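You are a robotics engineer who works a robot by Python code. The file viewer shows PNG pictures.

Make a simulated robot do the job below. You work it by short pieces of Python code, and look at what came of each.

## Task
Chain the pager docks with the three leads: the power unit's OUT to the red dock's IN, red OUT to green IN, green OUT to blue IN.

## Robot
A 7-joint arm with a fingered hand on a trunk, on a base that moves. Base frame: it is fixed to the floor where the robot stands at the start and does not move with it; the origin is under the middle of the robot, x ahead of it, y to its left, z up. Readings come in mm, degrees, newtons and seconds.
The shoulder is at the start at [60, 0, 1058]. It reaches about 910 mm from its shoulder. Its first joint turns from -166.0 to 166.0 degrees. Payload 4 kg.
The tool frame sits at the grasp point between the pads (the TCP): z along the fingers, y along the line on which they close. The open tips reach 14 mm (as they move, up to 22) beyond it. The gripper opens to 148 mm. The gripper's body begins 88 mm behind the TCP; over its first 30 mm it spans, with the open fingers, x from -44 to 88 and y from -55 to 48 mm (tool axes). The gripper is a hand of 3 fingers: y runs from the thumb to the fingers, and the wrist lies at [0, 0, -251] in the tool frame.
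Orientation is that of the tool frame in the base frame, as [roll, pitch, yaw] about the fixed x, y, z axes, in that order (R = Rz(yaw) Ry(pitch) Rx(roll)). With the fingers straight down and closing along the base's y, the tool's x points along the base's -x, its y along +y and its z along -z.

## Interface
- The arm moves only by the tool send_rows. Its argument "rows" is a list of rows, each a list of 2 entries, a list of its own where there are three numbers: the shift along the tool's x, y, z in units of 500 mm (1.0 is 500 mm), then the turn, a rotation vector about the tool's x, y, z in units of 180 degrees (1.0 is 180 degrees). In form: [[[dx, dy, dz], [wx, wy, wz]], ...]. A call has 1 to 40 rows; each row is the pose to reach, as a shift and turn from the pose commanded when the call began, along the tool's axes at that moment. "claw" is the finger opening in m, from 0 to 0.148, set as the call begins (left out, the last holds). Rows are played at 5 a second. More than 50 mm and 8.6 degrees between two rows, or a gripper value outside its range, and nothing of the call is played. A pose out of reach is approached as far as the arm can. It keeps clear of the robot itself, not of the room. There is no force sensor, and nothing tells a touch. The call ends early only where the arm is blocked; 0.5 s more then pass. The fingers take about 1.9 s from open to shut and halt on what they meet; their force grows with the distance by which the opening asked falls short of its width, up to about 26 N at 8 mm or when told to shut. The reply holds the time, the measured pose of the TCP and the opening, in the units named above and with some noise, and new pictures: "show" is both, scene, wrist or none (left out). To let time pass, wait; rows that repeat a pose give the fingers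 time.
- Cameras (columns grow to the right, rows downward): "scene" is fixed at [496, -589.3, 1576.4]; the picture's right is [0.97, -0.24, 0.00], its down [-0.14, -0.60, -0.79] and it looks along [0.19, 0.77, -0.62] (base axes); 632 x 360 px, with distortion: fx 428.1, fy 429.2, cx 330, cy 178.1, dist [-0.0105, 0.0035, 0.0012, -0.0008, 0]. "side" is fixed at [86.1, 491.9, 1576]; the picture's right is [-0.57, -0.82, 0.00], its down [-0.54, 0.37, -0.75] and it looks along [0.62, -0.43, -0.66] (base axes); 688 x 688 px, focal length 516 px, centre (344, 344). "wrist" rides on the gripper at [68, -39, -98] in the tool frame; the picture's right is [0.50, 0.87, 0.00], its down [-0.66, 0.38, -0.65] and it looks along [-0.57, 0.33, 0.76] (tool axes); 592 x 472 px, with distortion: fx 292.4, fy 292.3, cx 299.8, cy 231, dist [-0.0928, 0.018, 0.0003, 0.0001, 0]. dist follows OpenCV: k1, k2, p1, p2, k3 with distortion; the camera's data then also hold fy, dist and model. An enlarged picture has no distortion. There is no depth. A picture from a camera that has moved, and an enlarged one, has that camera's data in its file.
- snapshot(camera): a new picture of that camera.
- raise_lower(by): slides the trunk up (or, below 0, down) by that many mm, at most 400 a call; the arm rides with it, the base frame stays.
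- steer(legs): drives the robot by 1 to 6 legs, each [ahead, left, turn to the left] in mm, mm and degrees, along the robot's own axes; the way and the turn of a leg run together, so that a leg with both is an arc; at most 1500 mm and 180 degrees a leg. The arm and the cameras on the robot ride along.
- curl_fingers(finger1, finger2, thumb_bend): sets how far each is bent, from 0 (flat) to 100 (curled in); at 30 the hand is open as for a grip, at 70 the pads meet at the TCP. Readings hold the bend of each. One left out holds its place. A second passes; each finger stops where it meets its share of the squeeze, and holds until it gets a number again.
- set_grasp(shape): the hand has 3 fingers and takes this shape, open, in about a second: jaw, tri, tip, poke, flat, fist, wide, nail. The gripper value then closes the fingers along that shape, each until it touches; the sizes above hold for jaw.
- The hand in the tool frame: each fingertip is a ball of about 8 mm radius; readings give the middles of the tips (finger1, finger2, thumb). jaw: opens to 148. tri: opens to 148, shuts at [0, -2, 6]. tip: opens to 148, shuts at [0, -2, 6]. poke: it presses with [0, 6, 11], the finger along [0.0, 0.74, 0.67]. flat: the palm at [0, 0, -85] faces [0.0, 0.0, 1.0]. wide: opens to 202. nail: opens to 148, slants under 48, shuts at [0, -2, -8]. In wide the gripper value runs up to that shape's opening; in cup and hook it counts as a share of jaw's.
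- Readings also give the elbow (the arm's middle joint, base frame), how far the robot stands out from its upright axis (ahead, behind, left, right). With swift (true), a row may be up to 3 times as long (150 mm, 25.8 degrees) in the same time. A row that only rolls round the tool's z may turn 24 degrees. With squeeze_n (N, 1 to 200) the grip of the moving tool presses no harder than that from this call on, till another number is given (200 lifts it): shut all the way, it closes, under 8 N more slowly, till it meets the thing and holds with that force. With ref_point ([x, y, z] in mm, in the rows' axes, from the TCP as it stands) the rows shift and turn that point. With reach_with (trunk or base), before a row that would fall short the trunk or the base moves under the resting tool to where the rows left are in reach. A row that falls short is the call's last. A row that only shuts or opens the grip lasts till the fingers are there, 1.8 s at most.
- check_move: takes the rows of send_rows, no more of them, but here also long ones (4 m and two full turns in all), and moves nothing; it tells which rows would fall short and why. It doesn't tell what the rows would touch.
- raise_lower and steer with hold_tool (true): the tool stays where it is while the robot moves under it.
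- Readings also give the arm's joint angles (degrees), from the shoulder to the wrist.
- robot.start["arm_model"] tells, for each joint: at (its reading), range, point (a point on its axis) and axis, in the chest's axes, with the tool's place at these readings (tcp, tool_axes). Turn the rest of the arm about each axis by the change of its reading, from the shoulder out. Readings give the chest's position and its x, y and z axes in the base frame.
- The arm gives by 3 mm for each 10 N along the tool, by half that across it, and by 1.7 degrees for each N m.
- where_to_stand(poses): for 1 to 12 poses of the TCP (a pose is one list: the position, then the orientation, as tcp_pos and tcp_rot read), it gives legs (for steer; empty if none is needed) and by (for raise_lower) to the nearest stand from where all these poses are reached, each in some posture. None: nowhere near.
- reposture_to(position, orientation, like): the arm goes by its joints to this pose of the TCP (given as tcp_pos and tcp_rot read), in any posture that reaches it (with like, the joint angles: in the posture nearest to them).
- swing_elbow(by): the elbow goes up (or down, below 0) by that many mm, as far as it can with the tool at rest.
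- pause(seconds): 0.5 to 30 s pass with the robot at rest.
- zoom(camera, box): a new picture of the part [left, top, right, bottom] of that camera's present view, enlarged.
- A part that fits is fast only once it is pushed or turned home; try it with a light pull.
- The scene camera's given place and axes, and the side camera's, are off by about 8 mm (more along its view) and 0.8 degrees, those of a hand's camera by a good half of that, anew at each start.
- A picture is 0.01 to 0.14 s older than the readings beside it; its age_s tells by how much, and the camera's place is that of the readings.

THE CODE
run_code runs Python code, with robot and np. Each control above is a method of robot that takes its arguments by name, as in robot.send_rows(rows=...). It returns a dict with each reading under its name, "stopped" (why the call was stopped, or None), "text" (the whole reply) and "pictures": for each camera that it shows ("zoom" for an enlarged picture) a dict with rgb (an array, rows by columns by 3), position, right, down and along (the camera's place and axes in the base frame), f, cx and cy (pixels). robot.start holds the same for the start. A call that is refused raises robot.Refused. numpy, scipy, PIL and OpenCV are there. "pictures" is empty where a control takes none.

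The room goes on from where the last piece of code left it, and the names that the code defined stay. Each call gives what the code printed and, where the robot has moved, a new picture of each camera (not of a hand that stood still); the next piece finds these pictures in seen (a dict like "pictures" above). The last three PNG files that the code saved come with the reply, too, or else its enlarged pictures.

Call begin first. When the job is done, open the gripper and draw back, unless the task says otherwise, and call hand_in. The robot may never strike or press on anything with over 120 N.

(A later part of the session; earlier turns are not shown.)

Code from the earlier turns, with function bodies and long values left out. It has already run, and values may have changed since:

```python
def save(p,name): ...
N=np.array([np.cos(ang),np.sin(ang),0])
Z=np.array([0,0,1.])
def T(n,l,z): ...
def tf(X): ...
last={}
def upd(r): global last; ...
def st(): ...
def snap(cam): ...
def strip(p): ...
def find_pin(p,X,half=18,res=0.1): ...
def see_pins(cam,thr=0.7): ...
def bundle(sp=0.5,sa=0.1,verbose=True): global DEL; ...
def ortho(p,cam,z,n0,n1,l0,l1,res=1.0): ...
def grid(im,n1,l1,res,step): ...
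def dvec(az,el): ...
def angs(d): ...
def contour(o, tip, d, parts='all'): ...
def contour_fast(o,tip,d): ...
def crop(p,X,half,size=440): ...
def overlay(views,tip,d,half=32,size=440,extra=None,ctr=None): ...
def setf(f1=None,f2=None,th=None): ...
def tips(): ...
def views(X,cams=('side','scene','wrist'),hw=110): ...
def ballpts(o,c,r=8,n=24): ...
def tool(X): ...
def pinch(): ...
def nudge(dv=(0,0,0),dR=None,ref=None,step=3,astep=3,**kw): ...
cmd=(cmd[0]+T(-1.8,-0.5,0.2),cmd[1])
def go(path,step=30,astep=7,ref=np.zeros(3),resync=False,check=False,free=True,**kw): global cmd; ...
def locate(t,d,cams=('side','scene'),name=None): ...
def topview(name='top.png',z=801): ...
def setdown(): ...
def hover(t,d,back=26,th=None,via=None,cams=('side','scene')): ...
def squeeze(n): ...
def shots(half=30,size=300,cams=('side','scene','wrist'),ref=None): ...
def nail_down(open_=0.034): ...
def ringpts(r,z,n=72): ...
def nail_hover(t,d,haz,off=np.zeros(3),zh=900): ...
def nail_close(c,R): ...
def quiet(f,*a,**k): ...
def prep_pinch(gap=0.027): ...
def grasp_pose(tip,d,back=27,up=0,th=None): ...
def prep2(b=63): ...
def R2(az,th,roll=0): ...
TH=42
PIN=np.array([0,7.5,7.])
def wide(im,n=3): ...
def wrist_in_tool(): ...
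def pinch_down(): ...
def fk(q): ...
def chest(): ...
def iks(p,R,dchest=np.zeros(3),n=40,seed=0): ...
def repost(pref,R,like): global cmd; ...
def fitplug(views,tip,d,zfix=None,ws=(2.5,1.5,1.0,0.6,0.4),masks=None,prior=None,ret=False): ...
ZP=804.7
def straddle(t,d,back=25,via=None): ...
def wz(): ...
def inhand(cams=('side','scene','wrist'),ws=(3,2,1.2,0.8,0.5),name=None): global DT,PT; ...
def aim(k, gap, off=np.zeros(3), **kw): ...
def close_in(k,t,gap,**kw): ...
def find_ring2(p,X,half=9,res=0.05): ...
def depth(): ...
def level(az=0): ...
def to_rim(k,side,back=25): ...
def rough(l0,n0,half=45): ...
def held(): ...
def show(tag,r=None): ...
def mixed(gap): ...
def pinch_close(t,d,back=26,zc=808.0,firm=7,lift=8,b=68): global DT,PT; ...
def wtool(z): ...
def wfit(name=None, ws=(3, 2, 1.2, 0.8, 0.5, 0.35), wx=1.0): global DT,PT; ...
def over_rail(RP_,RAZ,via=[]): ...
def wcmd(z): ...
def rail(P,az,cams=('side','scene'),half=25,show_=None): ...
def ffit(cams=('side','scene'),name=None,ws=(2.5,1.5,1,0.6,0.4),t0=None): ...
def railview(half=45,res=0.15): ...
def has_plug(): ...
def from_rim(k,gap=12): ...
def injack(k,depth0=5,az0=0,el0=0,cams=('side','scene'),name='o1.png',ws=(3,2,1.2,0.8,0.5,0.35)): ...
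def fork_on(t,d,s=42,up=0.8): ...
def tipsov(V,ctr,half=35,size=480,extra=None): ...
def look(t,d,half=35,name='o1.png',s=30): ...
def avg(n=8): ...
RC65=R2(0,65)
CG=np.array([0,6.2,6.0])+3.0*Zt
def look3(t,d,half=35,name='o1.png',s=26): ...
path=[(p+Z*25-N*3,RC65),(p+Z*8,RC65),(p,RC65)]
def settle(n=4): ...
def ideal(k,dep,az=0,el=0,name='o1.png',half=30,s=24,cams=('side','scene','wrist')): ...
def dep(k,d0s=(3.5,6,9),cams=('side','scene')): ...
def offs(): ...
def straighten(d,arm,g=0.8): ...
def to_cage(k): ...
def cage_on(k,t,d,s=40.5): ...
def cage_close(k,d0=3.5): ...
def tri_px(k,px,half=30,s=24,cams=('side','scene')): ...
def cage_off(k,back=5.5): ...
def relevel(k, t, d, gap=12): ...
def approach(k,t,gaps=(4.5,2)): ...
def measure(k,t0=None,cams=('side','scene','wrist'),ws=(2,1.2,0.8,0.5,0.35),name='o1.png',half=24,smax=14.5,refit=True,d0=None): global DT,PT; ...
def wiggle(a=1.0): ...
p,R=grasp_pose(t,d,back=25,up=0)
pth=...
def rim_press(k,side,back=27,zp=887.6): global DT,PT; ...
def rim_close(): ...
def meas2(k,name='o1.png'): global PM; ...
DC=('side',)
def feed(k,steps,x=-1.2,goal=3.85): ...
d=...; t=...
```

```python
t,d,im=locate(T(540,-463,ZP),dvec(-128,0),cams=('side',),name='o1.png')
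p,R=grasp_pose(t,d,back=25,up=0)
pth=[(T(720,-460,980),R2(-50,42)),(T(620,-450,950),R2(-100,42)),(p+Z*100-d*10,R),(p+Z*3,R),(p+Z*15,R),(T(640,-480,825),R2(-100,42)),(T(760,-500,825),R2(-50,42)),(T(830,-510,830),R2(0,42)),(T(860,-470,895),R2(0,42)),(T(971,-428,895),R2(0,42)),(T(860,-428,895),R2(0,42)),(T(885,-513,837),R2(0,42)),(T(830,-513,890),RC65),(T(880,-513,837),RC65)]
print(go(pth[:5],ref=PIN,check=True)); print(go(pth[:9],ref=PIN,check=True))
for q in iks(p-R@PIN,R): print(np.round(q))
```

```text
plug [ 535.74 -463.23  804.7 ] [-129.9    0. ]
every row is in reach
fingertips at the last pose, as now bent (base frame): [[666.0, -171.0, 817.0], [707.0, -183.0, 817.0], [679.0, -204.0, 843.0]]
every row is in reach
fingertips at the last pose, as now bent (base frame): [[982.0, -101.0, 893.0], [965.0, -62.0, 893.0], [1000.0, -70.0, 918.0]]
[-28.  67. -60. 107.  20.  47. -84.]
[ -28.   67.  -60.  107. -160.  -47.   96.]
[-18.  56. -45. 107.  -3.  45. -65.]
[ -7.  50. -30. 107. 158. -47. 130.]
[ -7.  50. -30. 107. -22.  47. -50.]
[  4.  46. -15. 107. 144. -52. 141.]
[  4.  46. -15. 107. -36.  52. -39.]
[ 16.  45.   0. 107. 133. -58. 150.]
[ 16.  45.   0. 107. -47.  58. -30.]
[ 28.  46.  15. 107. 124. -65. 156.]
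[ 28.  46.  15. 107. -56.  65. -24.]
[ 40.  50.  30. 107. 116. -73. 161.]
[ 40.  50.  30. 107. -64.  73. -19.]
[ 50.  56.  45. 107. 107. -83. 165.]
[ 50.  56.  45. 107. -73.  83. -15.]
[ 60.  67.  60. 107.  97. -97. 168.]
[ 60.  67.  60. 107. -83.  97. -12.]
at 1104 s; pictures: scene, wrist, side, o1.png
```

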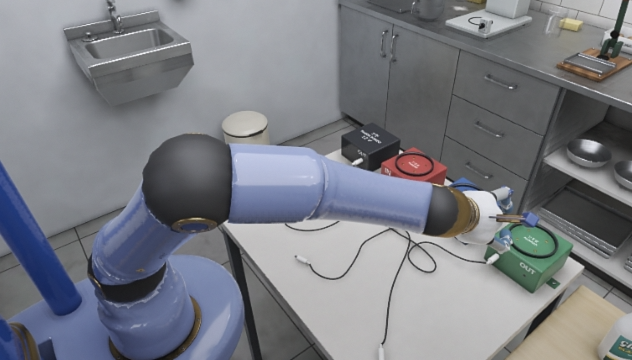

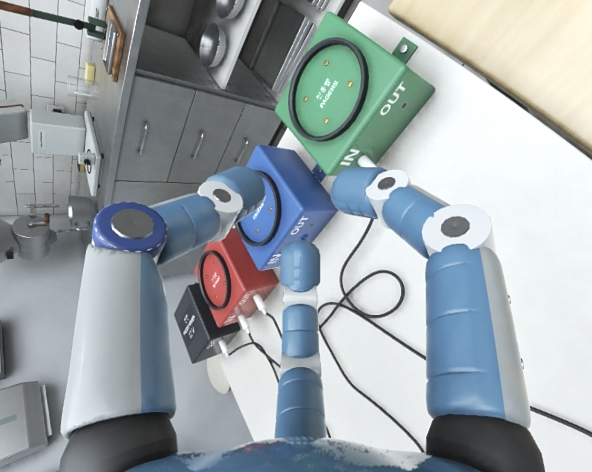

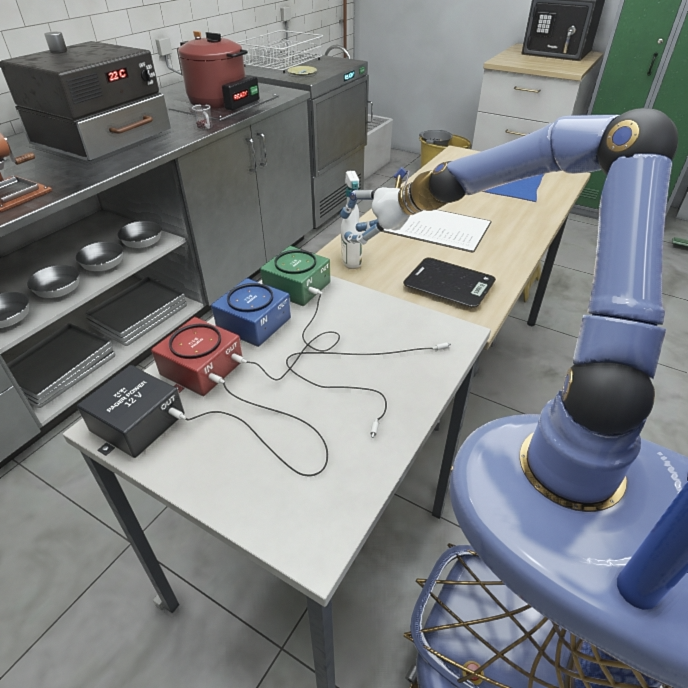

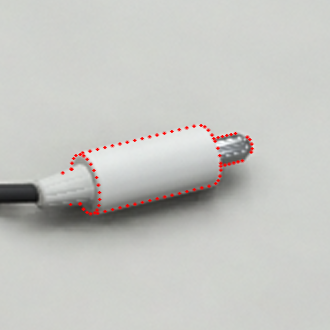

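```python
import inspect
print(t,d,p)
print(pth)
st()
```

```text
[ 677.83 -205.28  804.7 ] [-0.27 -0.96  0.  ] [ 684.68 -181.23  804.7 ]
[(array([ 844.85, -127.38,  980.  ]), array([[-0.44, -0.67,  0.6 ],
       [-0.9 ,  0.33, -0.29],
       [ 0.  , -0.67, -0.74]])), (array([ 749.43, -158.92,  950.  ]), array([[-0.97, -0.18,  0.16],
       [-0.24,  0.72, -0.65],
       [ 0.  , -0.67, -0.74]])), (array([ 687.42, -171.62,  904.7 ]), array([[-0.96,  0.2 , -0.18],
       [ 0.27,  0.71, -0.64],
       [ 0.  , -0.67, -0.74]])), (array([ 684.68, -181.23,  807.7 ]), array([[-0.96,  0.2 , -0.18],
       [ 0.27,  0.71, -0.64],
       [ 0.  , -0.67, -0.74]])), (array([ 684.68, -181.23,  819.7 ]), array([[-0.96,  0.2 , -0.18],
       [ 0.27,  0.71, -0.64],
       [ 0.  , -0.67, -0.74]])), (array([ 779.9 , -178.19,  825.  ]), array([[-0.97, -0.18,  0.16],
       [-0.24,  0.72, -0.65],
       [ 0.  , -0.67, -0.74]])), (array([ 897.66, -147.65,  825.  ]), array([[-0.44, -0.67,  0.6 ],
       [-0.9 ,  0.33, -0.29],
       [ 0.  , -0.67, -0.74]])), (array([ 965.68, -128.32,  830.  ]), array([[ 0.41, -0.68,  0.61],
       [-0.91, -0.3 ,  0.27],
       [ 0.  , -0.67, -0.74]])), (array([976.82, -79.57, 895.  ]), array([[ 0.41, -0.68,  0.61],
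       [-0.91, -0.3 ,  0.27],
       [ 0.  , -0.67, -0.74]])), (array([1061.14,    3.94,  895.  ]), array([[ 0.41, -0.68,  0.61],
       [-0.91, -0.3 ,  0.27],
       [ 0.  , -0.67, -0.74]])), (array([959.73, -41.2 , 895.  ]), array([[ 0.41, -0.68,  0.61],
       [-0.91, -0.3 ,  0.27],
       [ 0.  , -0.67, -0.74]])), (array([1017.14, -108.69,  837.  ]), array([[ 0.41, -0.68,  0.61],
       [-0.91, -0.3 ,  0.27],
       [ 0.  , -0.67, -0.74]])), (array([ 966.9 , -131.06,  890.  ]), array([[ 0.41, -0.39,  0.83],
       [-0.91, -0.17,  0.37],
       [ 0.  , -0.91, -0.42]])), (array([1012.58, -110.72,  837.  ]), array([[ 0.41, -0.39,  0.83],
       [-0.91, -0.17,  0.37],
       [ 0.  , -0.91, -0.42]]))]
tcp(n,l,z) [ 797.76 -469.14 1030.4 ] err [-0.61  0.65  0.18] [ 0.21  0.07 -0.07] q [76.3, 36.6, 53.1, 101.8, 29.9, 10.0, 110.7] trunk [-493.0, 97.0]
at 1104 s; pictures: none, as the robot has not moved
```

```python
prep2()
topview(name='o1.png')
print(tf(t),angs(d))
```

```text
bend [63.0, 63.0, 99.0] tips [[18.5, 10.9, 6.4], [-18.4, 11.0, 5.8], [-0.3, 27.8, -38.9]]
[ 535.74 -463.23  804.7 ] (np.float64(-129.90299478906158), np.float64(0.0))
at 1112 s; pictures: scene, wrist, side, o1.png
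```

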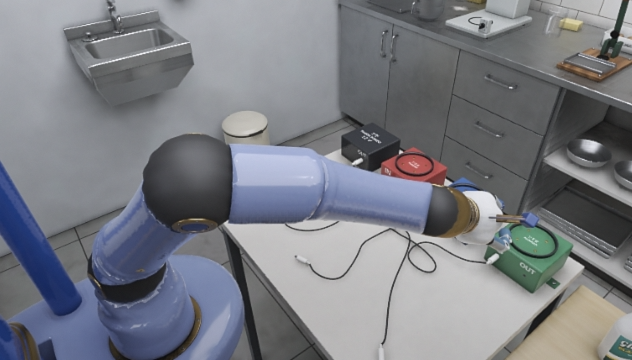

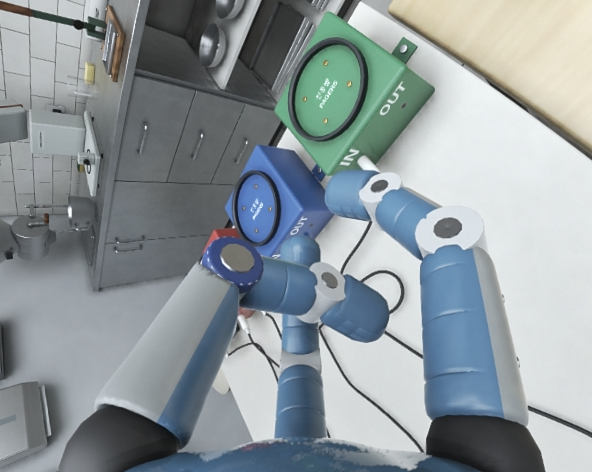

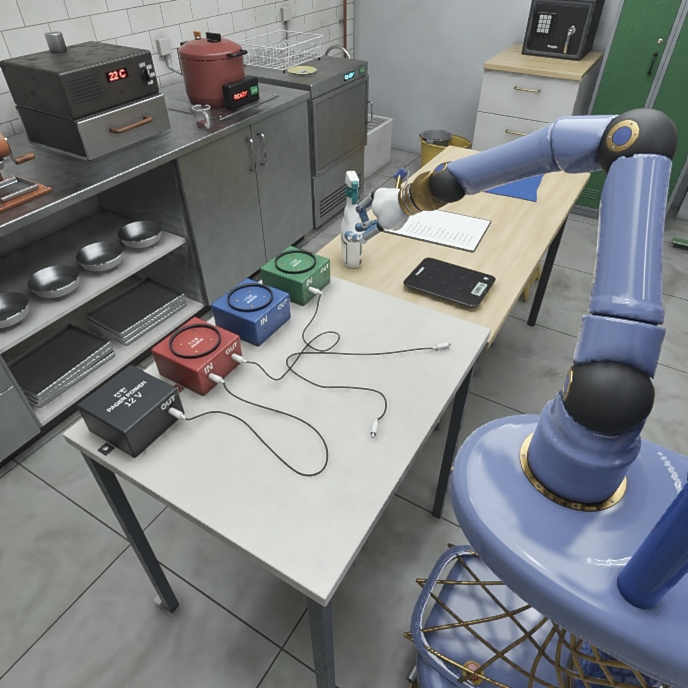

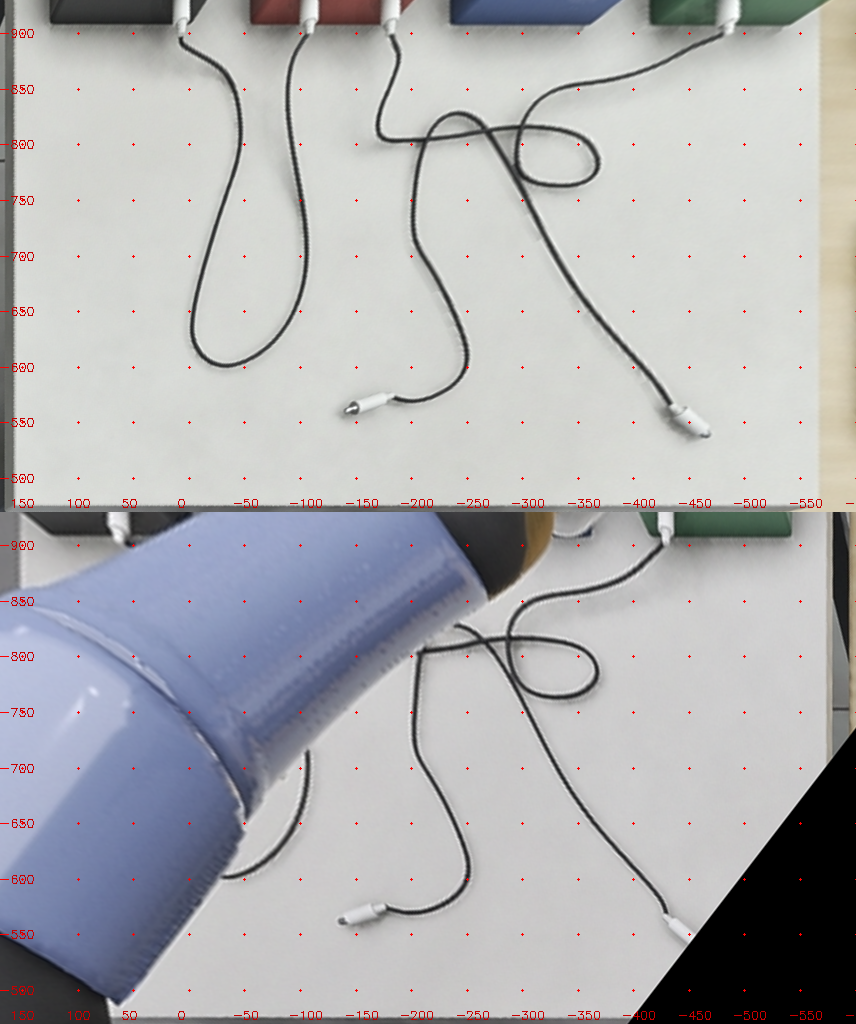

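```python
t,d,im=locate(t,d,cams=('side',))
print(go(pth[:3],ref=PIN,check=True))
go(pth[:3],ref=PIN,step=20,astep=6); st()
t2,d2,im2=straddle(t,d,back=25)
t3,d3,im3=locate(t,d,cams=('side',))
save(np.hstack([im,im2,im3]),'o1.png')
```

```text
plug [ 535.7  -463.23  804.7 ] [-129.9    0. ]
every row is in reach
fingertips at the last pose, as now bent (base frame): [[671.0, -164.0, 903.0], [708.0, -174.0, 903.0], [701.0, -128.0, 925.0]]
tcp(n,l,z) [ 558.91 -439.86  915.5 ] err [ 0.97 -2.1   0.43] [-0.1  -0.01  0.07] q [31.0, 34.0, 20.3, 106.7, 129.7, -74.0, 146.8] trunk [-493.0, 97.0]
tcp(n,l,z) [ 551.01 -445.32  831.4 ] err [-0.13 -0.45  1.13] [-0.04 -0.05  0.17] q [30.2, 44.3, 17.8, 108.0, 123.4, -66.6, 155.6] trunk [-493.0, 97.0]
plug [ 536.12 -465.47  804.7 ] [-130.8    0. ]
commanded frame [ 536.21 -465.16  804.7 ]
plug [ 535.75 -463.43  804.7 ] [-130.3    0. ]
at 1121 s; pictures: scene, wrist, side, o1.png
```

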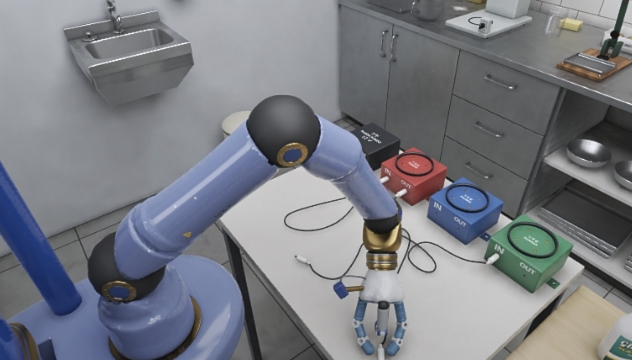

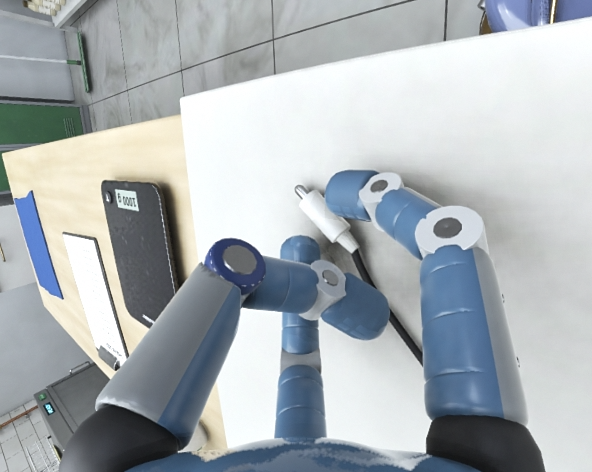

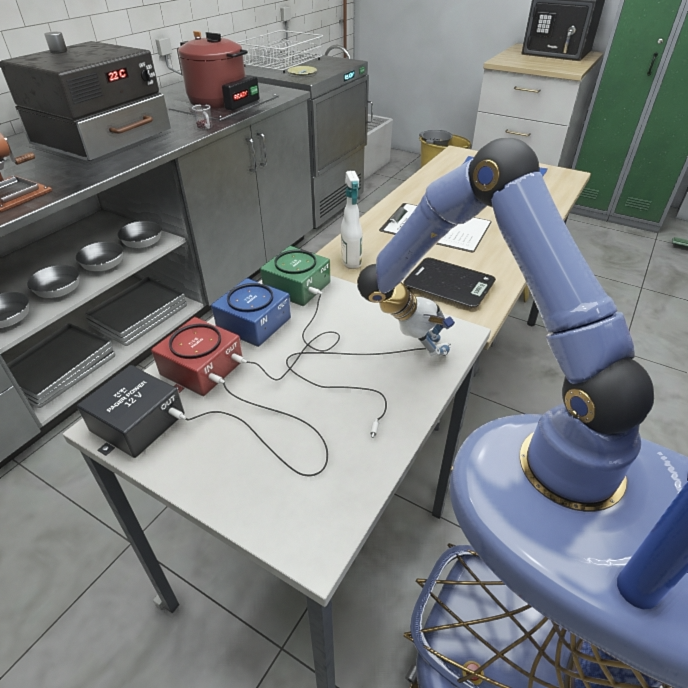

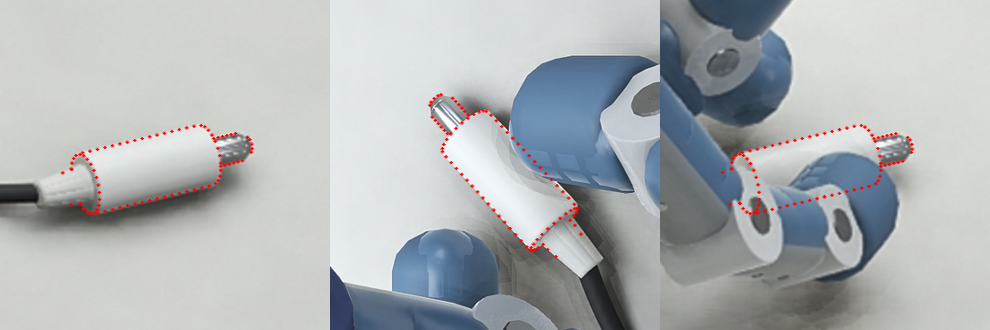

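```python
pinch_close((t+t2)/2,(d+d2)/np.linalg.norm(d+d2),back=25)
st()
```

```text
tcp(n,l,z) [ 552.07 -445.9   819.2 ] err [ 0.5  -0.07  0.98] [-0.27 -0.16  0.16] q [29.8, 45.9, 17.2, 107.4, 123.0, -65.9, 156.7] trunk [-493.0, 97.0]
bend [65.0, 66.0, 100.0] tips [[15.4, 9.0, 5.5], [-13.4, 8.6, 5.3], [0.7, 29.3, -37.8]]
bend [66.0, 67.0, 100.0] tips [[12.3, 7.1, 5.8], [-11.1, 4.9, 7.0], [0.2, 27.3, -37.5]]
[ 551.03 -445.95  807.58]
bend [67.0, 67.0, 100.0] tips [[10.7, 4.4, 7.1], [-11.3, 5.1, 6.5], [-0.4, 28.4, -39.6]]
wrist fit: in tool [ -2.43 -10.83  28.08] [-0.03 -0.76  0.64] az,el [-128.6    2. ]
pinch 25.7 mm behind the tip, 6.2 mm above the axis; tips apart 22.0
tcp(n,l,z) [ 549.85 -448.41  825.7 ] err [-1.72 -2.59 -0.52] [-0.21 -0.09  0.16] q [30.1, 45.0, 17.3, 107.7, 123.4, -66.2, 156.0] trunk [-493.0, 97.0]
at 1127 s; pictures: scene, wrist, side, o3.png
```

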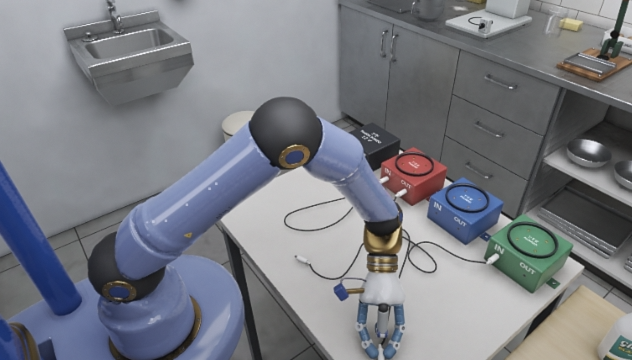

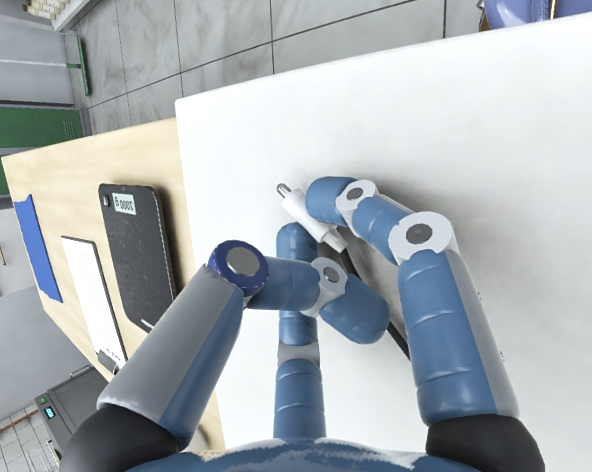

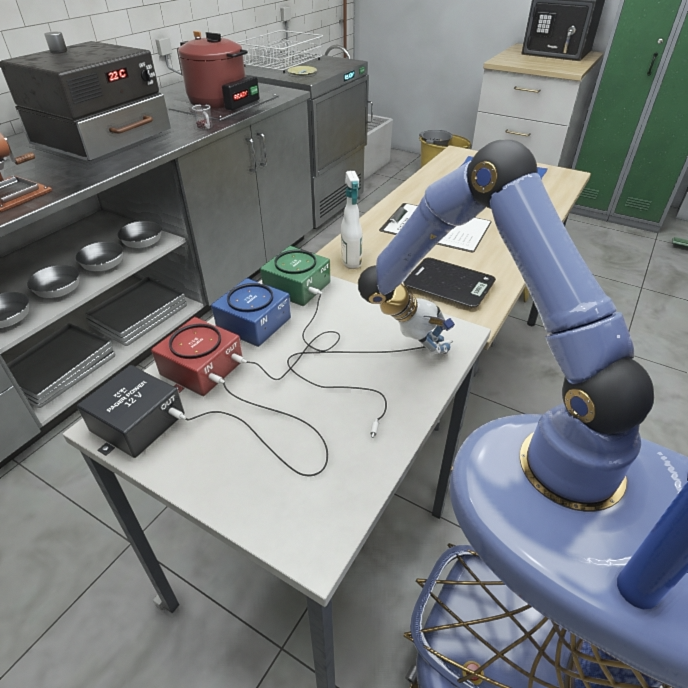

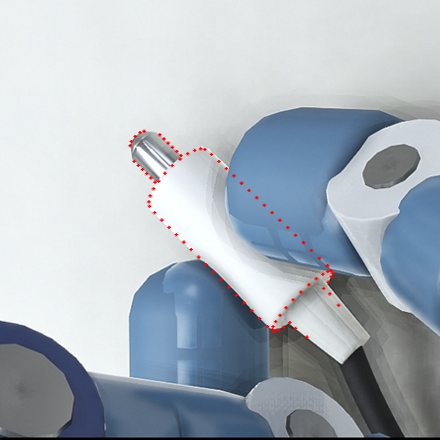

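```python
path=[(T(600,-465,818),R2(-115)),(T(640,-480,818),R2(-100)),(T(700,-490,818),R2(-75))]
print(go(path,ref=PIN,check=True))
go(path,ref=PIN,step=6,astep=2.5); upd(robot.pause(seconds=0.5)); st(); print(last['bend'],last['fingertips'])
wfit(name='o3.png'); depth()
```

```text
Traceback (most recent call last):
  File "code196", line 1, in <module>
    path=[(T(600,-465,818),R2(-115)),(T(640,-480,818),R2(-100)),(T(700,-490,818),R2(-75))]
                           ~~^^^^^^
TypeError: R2() missing 1 required positional argument: 'th'
at 1127 s; pictures: none, as the robot has not moved
```

```python
print(TH); print(R2(-100,TH).round(2), pth[5][1].round(2))
path=[(T(600,-465,818),R2(-115,TH)),(T(640,-480,818),R2(-100,TH)),(T(700,-490,818),R2(-75,TH))]
s=go(path,ref=PIN,check=True); print(s)
if 'every row' in s and np.allclose(R2(-100,TH),pth[5][1],atol=0.02):
    go(path,ref=PIN,step=6,astep=2.5); upd(robot.pause(seconds=0.5)); st(); print(last['bend'],last['fingertips'])
    wfit(name='o3.png'); depth()
```

```text
42
[[-0.97 -0.18  0.16]
 [-0.24  0.72 -0.65]
 [ 0.   -0.67 -0.74]] [[-0.97 -0.18  0.16]
 [-0.24  0.72 -0.65]
 [ 0.   -0.67 -0.74]]
every row is in reach
fingertips at the last pose, as now bent (base frame): [[831.0, -172.0, 819.0], [849.0, -157.0, 820.0], [809.0, -127.0, 838.0]]
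tcp(n,l,z) [ 698.95 -491.92  827.2 ] err [-0.98 -0.76 -0.74] [ 0.05 -0.19 -0.31] q [30.7, 44.5, 16.3, 107.4, 88.0, -43.5, 133.5] trunk [-493.0, 97.0]
[67.0, 67.0, 100.0] [[10.7, 4.4, 7.1], [-11.3, 5.1, 6.5], [-0.4, 28.4, -39.6]]
wrist fit: in tool [ -2.55 -10.77  27.74] [-0.06 -0.76  0.65] az,el [-72.2   1.6]
pinch 25.5 mm behind the tip, 5.9 mm above the axis; tips apart 22.0
at 1134 s; pictures: scene, wrist, side, o3.png
```

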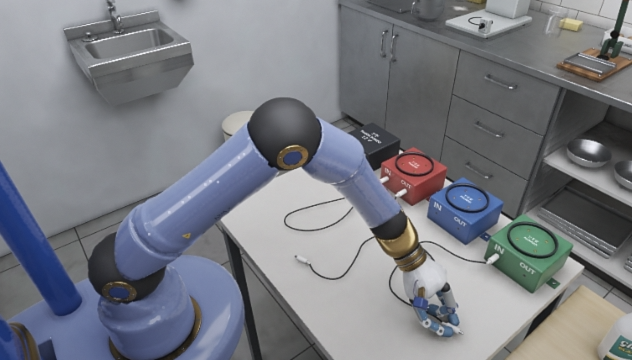

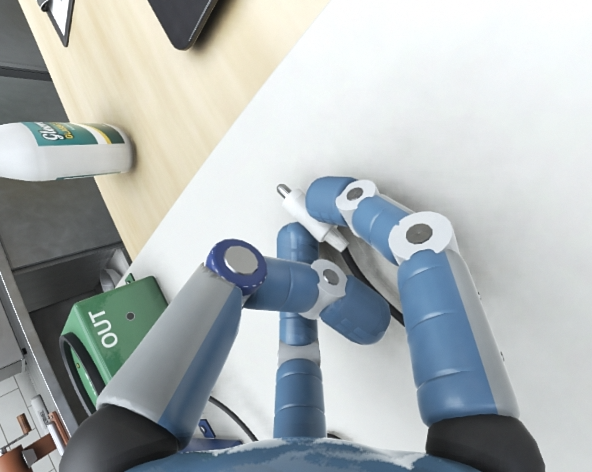

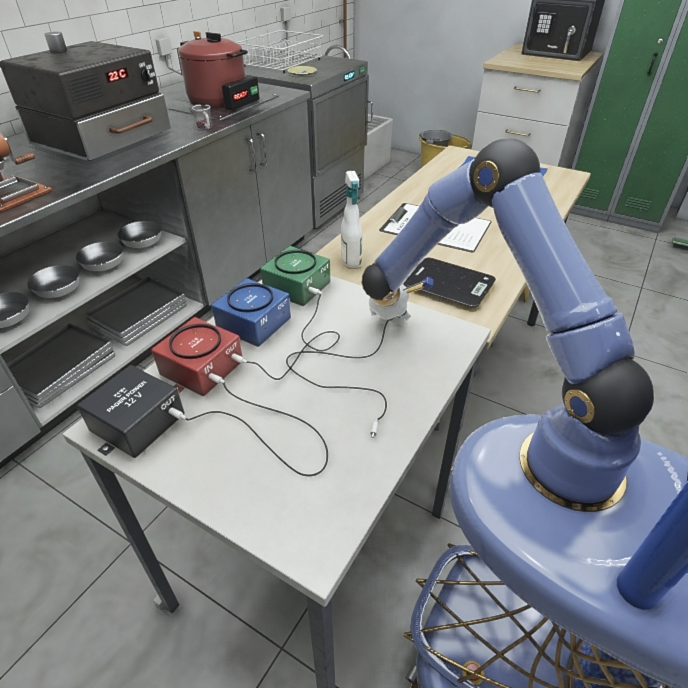

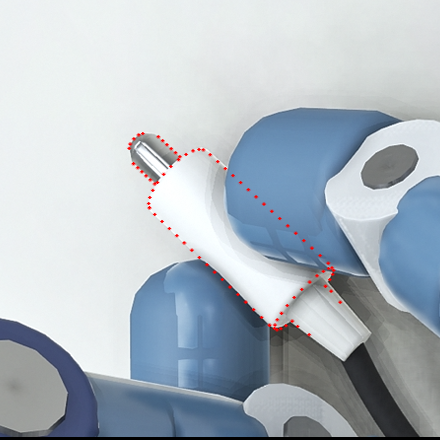

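```python
path=[(T(750,-497,818),R2(-45,TH)),(T(790,-500,818),R2(-15,TH)),(T(810,-500,822),R2(-2,TH))]
s=go(path,ref=PIN,check=True); print(s)
if 'every row' in s:
    go(path,ref=PIN,step=6,astep=2.5); upd(robot.pause(seconds=0.5)); st(); print(last['bend'],last['fingertips'])
    wfit(name='o3.png'); depth()
```

```text
every row is in reach
fingertips at the last pose, as now bent (base frame): [[949.0, -137.0, 823.0], [940.0, -116.0, 824.0], [900.0, -145.0, 843.0]]
tcp(n,l,z) [ 810.06 -500.01  829.7 ] err [-0.66  0.06 -1.92] [ 0.14  0.06 -0.07] q [57.9, 54.9, 31.8, 91.1, 20.9, 6.7, 115.8] trunk [-493.0, 97.0]
[67.0, 67.0, 100.0] [[10.7, 4.4, 7.1], [-11.3, 5.1, 6.5], [-0.4, 28.4, -39.6]]
wrist fit: in tool [ -2.05 -10.51  28.43] [-0.02 -0.77  0.63] az,el [-0.7  2.5]
pinch 25.6 mm behind the tip, 7.0 mm above the axis; tips apart 22.0
at 1141 s; pictures: scene, wrist, side, o3.png
```

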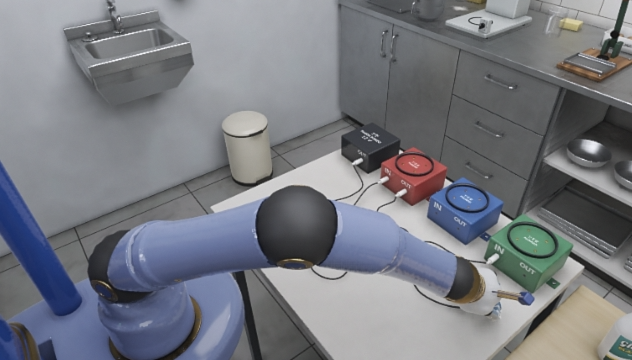

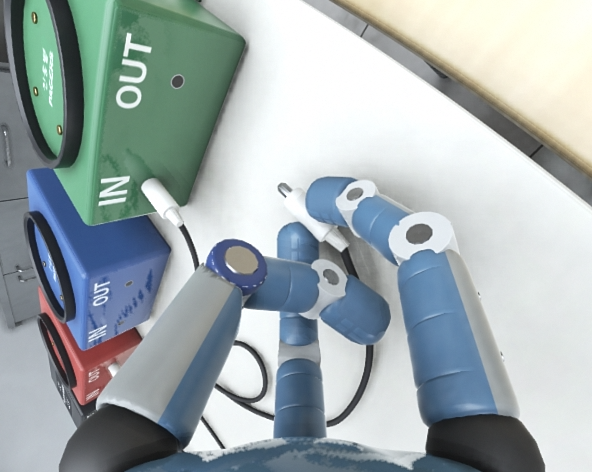

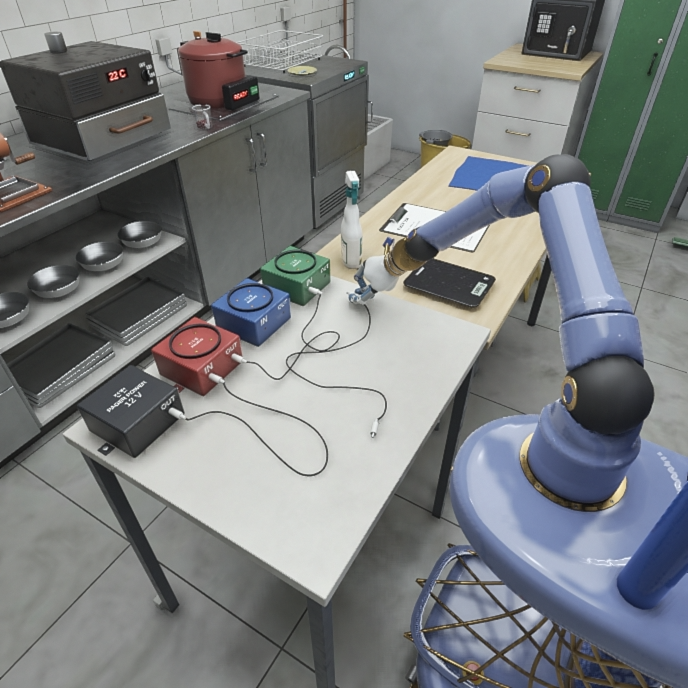

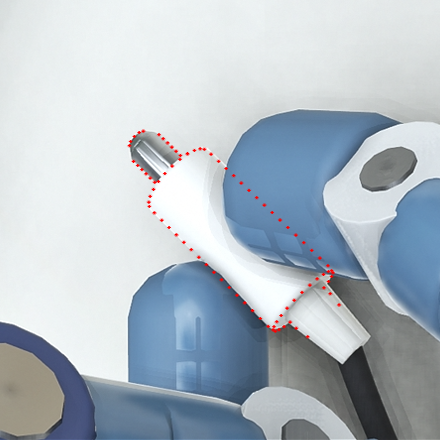

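```python
p=cmd[0]+cmd[1]@PIN; R=level(0)
p[2]=812; go([(p,R)],ref=PIN,step=3,free=False)
p[2]=807.3; go([(p,R)],ref=PIN,step=1.5,free=False); upd(robot.pause(seconds=0.5)); st()
wfit(name='o2.png'); depth()
setf(68,68)
nudge(Z*7,step=2.5,free=False); upd(robot.pause(seconds=0.5)); st()
wfit(name='o3.png'); depth()
```

```text
tcp(n,l,z) [ 810.96 -501.18  818.3 ] err [-0.21 -1.12  0.83] [-0.08 -0.   -0.12] q [54.1, 55.3, 27.4, 88.8, 21.1, 9.0, 117.1] trunk [-493.0, 97.0]
wrist fit: in tool [ -1.33 -11.68  27.23] [-0.01 -0.78  0.63] az,el [-0.7  0.6]
pinch 26.4 mm behind the tip, 5.5 mm above the axis; tips apart 23.4
bend [67.0, 68.0, 100.0] tips [[11.9, 5.6, 6.2], [-11.5, 5.3, 6.6], [0.3, 26.8, -41.0]]
tcp(n,l,z) [ 812.61 -498.96  825.  ] err [1.43 1.1  0.53] [-0.08 -0.   -0.12] q [53.8, 54.3, 27.0, 89.0, 21.4, 9.7, 117.5] trunk [-493.0, 97.0]
wrist fit: in tool [-3.25 -8.82 30.47] [ 0.02 -0.87  0.5 ] az,el [-2.7  9.4]
pinch 25.0 mm behind the tip, 12.4 mm above the axis; tips apart 18.8
at 1146 s; pictures: scene, wrist, side, o2.png, o3.png
```

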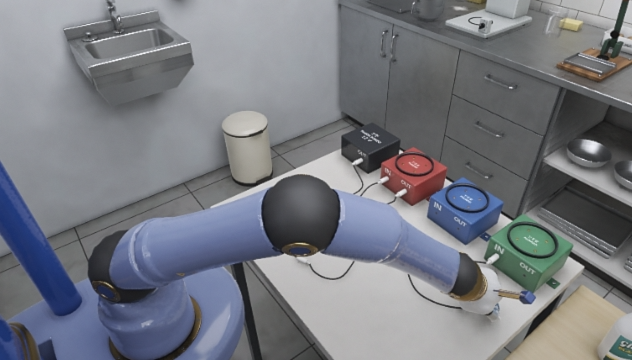

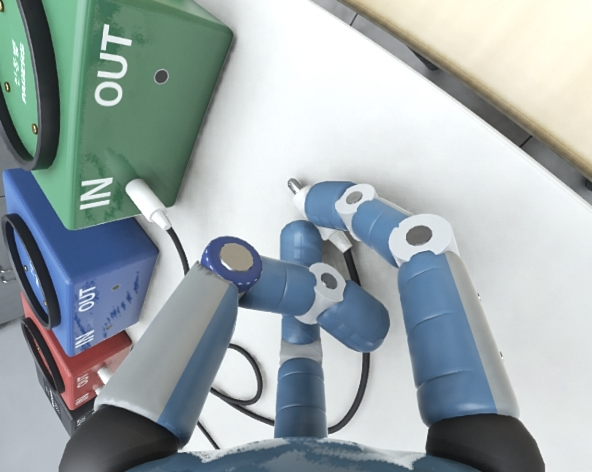

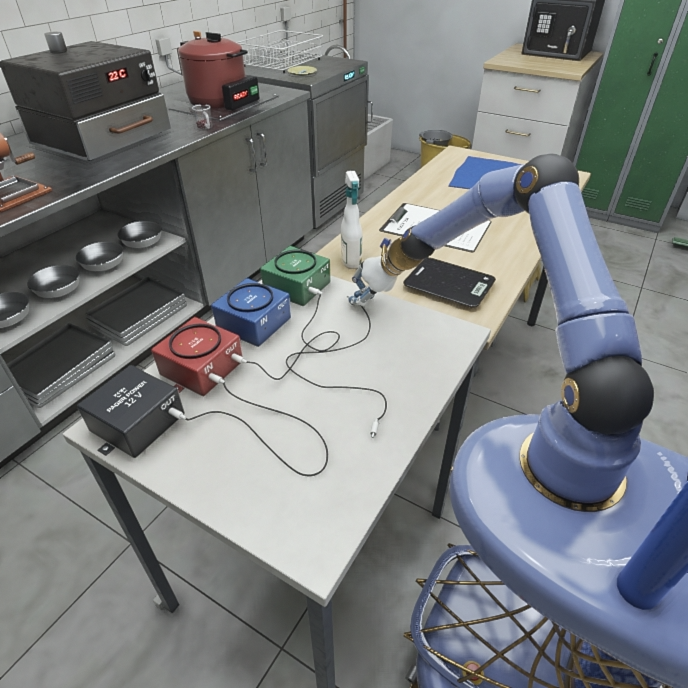

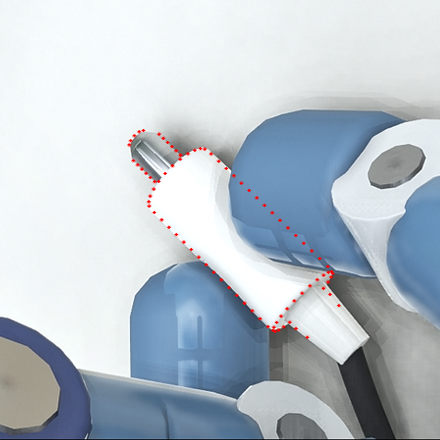

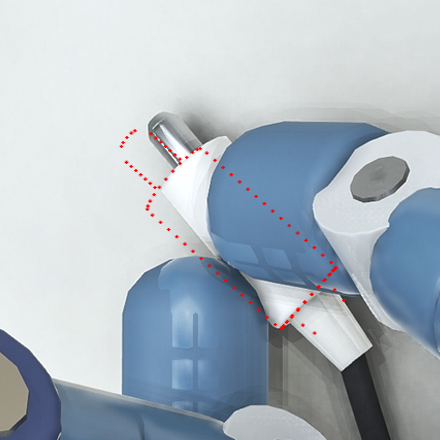

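```python
setf(63,63); settle()
nudge(Z*10,step=4); upd(robot.pause(seconds=0.5))
t=T(837.5,-501.5,ZP); d=dvec(-1,0)
t,d,im=locate(t,d,cams=('wrist',))
t3,d3,im3=locate(t,d,cams=('side',))
save(np.hstack([im,im3]),'o1.png'); st()
```

```text
bend [63.0, 64.0, 100.0] tips [[17.6, 9.5, 6.1], [-16.9, 9.6, 5.4], [-0.4, 26.3, -42.7]]
bend [63.0, 63.0, 100.0] [[17.8, 10.6, 5.6], [-18.5, 10.6, 5.2], [0.2, 29.7, -38.8]]
plug [ 835.14 -507.06  804.7 ] [-12.9   0. ]
plug [ 832.48 -505.22  804.7 ] [-3.2  0. ]
tcp(n,l,z) [ 810.9  -498.85  834.7 ] err [-0.22  0.94  0.15] [-0.13 -0.   -0.08] q [53.4, 52.9, 26.5, 89.1, 21.8, 10.7, 118.0] trunk [-493.0, 97.0]
at 1150 s; pictures: scene, wrist, side, o1.png
```

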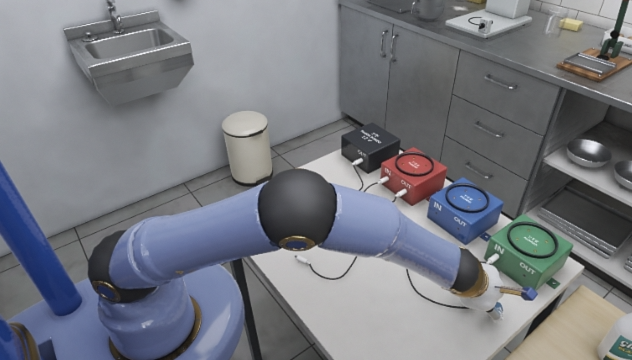

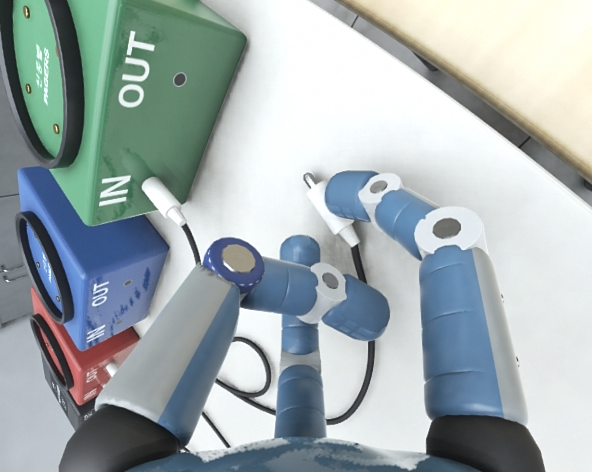

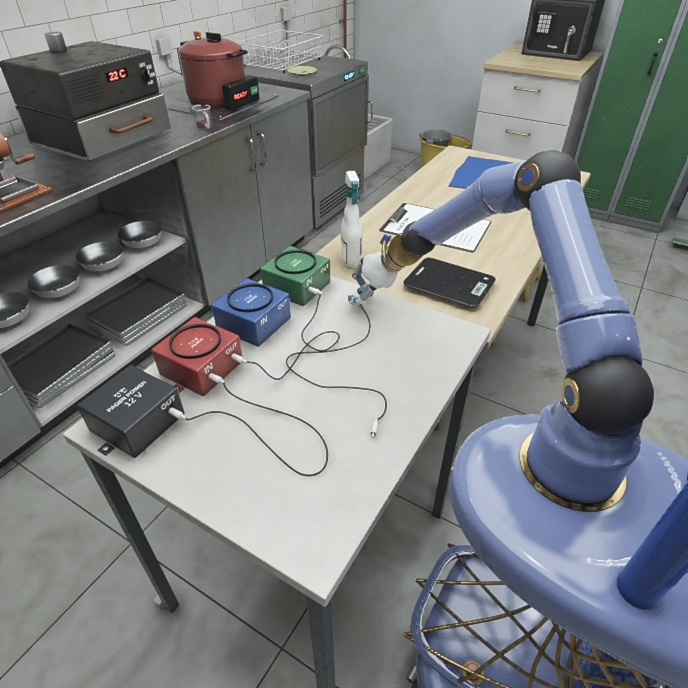

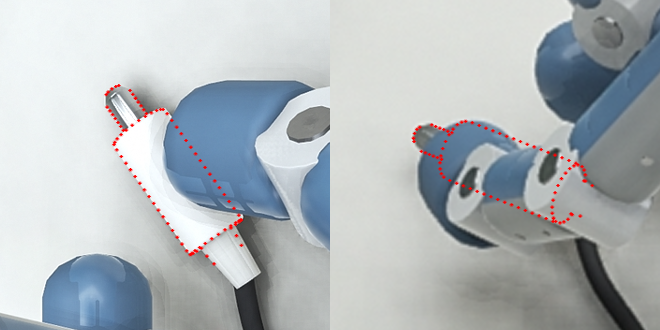

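```python
nudge(Z*45-N*20,step=10); upd(robot.pause(seconds=0.5))
t,d,im=locate(t,d,cams=('side',))
t2,d2,im2=straddle(t,d,back=25)
save(np.hstack([im,im2]),'o1.png')
```

```text
plug [ 832.65 -505.67  804.7 ] [-12.1   0. ]
tcp(n,l,z) [ 808.49 -500.84  830.9 ] err [-0.35 -0.11  0.71] [ 0.07 -0.01  0.17] q [52.5, 51.8, 26.9, 94.9, 27.5, -1.4, 121.4] trunk [-493.0, 97.0]
plug [ 834.31 -506.9   804.7 ] [-12.9   0. ]
commanded frame [ 834.55 -506.82  804.7 ]
at 1155 s; pictures: scene, wrist, side, o1.png
```

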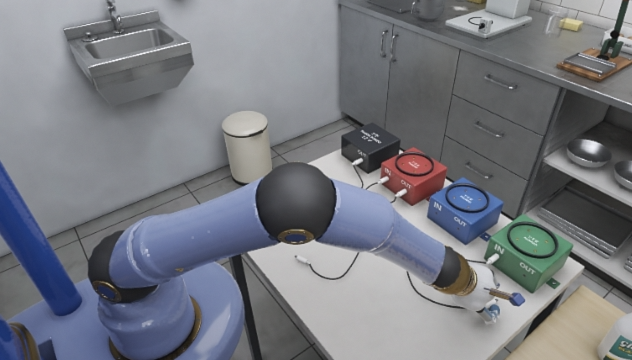

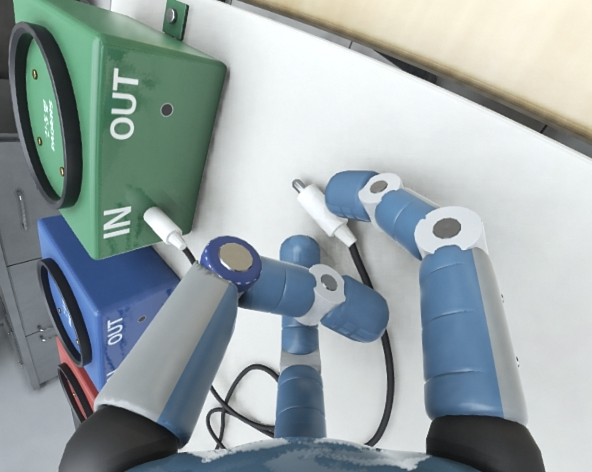

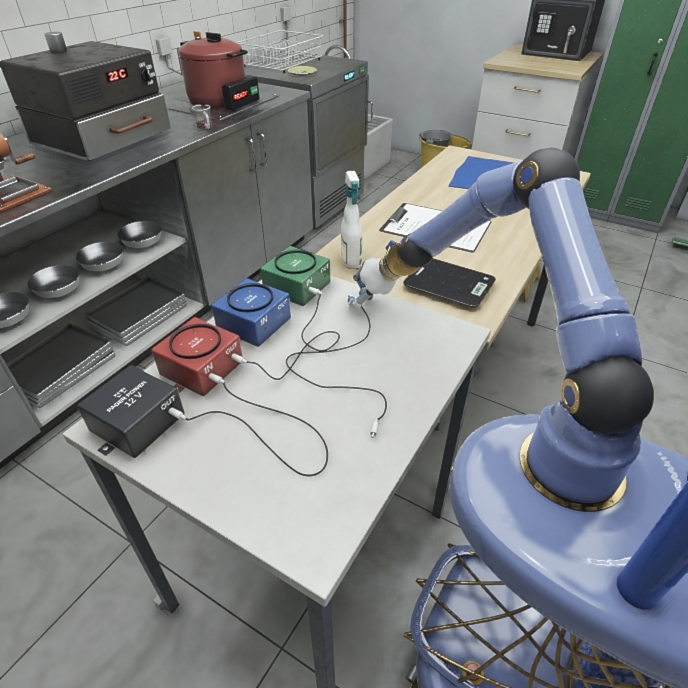

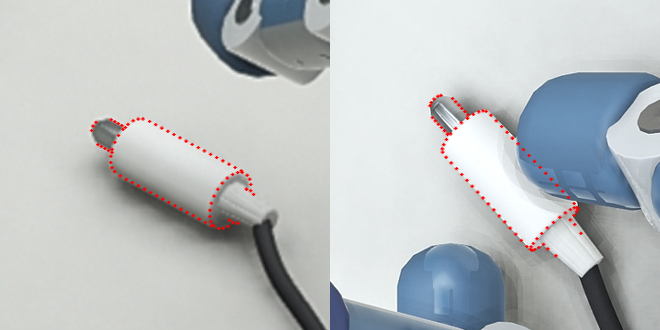

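```python
pinch_close((t+t2)/2,(d+d2)/np.linalg.norm(d+d2),back=25,zc=807.6)
st()
```

```text
tcp(n,l,z) [ 808.88 -500.69  819.  ] err [-1.18  0.34  1.18] [ 0.08 -0.12  0.1 ] q [52.8, 53.4, 27.4, 94.8, 27.3, -3.0, 121.1] trunk [-493.0, 97.0]
bend [66.0, 66.0, 99.0] tips [[12.8, 9.2, 5.3], [-13.2, 8.5, 5.8], [0.5, 27.9, -39.1]]
bend [67.0, 67.0, 100.0] tips [[12.2, 6.7, 6.9], [-12.1, 6.6, 6.0], [0.5, 27.2, -38.8]]
[ 808.6  -500.19  809.08]
bend [67.0, 67.0, 100.0] tips [[11.6, 5.6, 7.2], [-10.7, 4.5, 5.5], [0.2, 28.4, -40.9]]
wrist fit: in tool [  1.67 -12.97  29.22] [ 0.01 -0.71  0.7 ] az,el [-13.   -2.3]
pinch 28.9 mm behind the tip, 3.7 mm above the axis; tips apart 22.3
tcp(n,l,z) [ 809.96 -500.73  825.3 ] err [-0.1   0.3  -0.52] [ 0.08 -0.12  0.1 ] q [52.1, 52.4, 26.7, 94.7, 28.0, -2.1, 121.3] trunk [-493.0, 97.0]
at 1161 s; pictures: scene, wrist, side, o3.png
```

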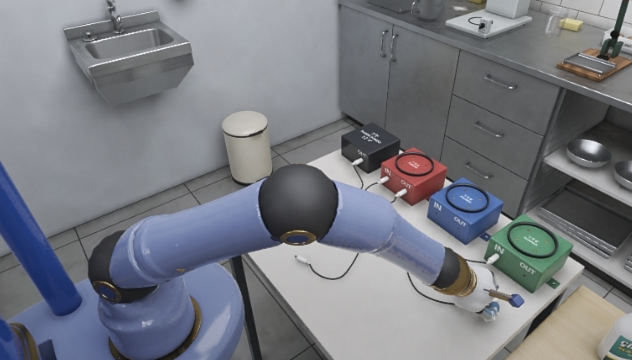

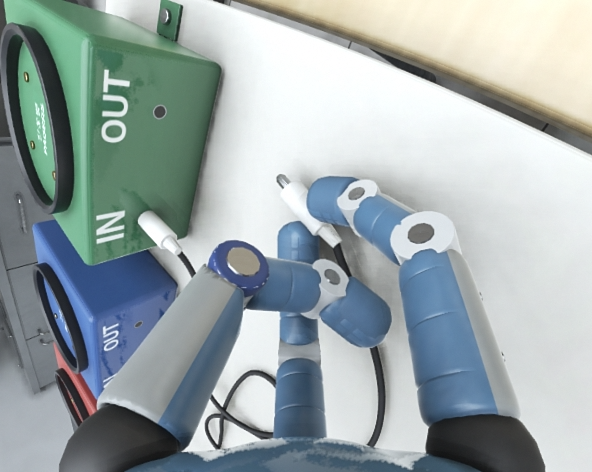

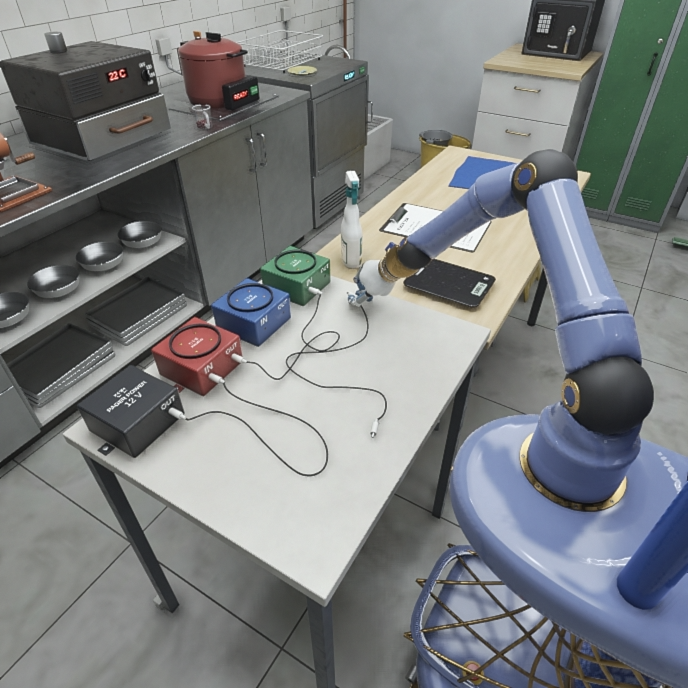

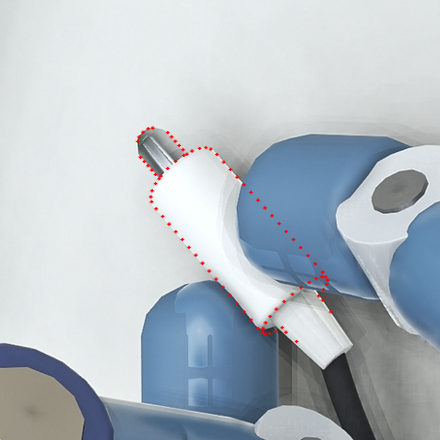

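```python
ok=rim_press('G',+1,back=28,zp=887.6); print(ok)
```

```text
every row is in reach
fingertips at the last pose, as now bent (base frame): [[1065.0, -6.0, 895.0], [1056.0, 15.0, 896.0], [1015.0, -16.0, 914.0]]
tcp(n,l,z) [ 969.79 -426.2   903.7 ] err [ 0.35  0.56 -0.04] [ 0.17 -0.04 -0.08] q [28.4, 59.7, 12.0, 58.1, 22.4, 23.9, 135.6] trunk [-493.0, 97.0]
wrist fit: in tool [  1.11 -12.52  30.2 ] [ 0.01 -0.74  0.67] az,el [-0.3  2.4]
pinch 29.5 mm behind the tip, 5.2 mm above the axis; tips apart 22.1
fixed fit [ 999.31 -431.    889.33] [-0.1  2.6] minus expected [-0.32 -3.46 -2.41]
axis at the pinch [ 977.33 -430.96  888.33]
tcp(n,l,z) [ 968.84 -423.91  900.4 ] err [-0.69  0.08  2.55] [ 0.22 -0.23  0.04] q [29.0, 59.9, 13.4, 59.0, 20.5, 22.7, 136.5] trunk [-493.0, 97.0]
[67.0, 68.0, 100.0] [[11.8, 4.5, 6.1], [-11.9, 3.7, 6.0], [0.0, 25.7, -43.2]]
bend [67.0, 66.0, 100.0] tips [[12.6, 5.1, 6.5], [-15.2, 6.9, 6.5], [0.1, 27.9, -40.5]]
tcp(n,l,z) [ 969.37 -424.69  897.8 ] err [-0.16 -0.7  -0.05] [ 0.22 -0.13  0.04] q [28.9, 60.1, 13.4, 58.9, 20.5, 22.7, 136.5] trunk [-493.0, 97.0]
wrist fit: in tool [  1.16 -14.84  27.14] [ 0.06 -0.73  0.68] az,el [-2.8  1.5]
pinch 29.4 mm behind the tip, 0.9 mm above the axis; tips apart 27.8
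fixed fit [ 997.66 -426.06  888.04] [-2.8  2.3] minus expected [-1.48 -1.25 -0.83]
tips [array([ 970.56, -436.53,  889.55]), array([ 969.01, -408.73,  888.48])] hand az 0.9417455070821096
True
at 1176 s; pictures: scene, wrist, side, o1.png
```

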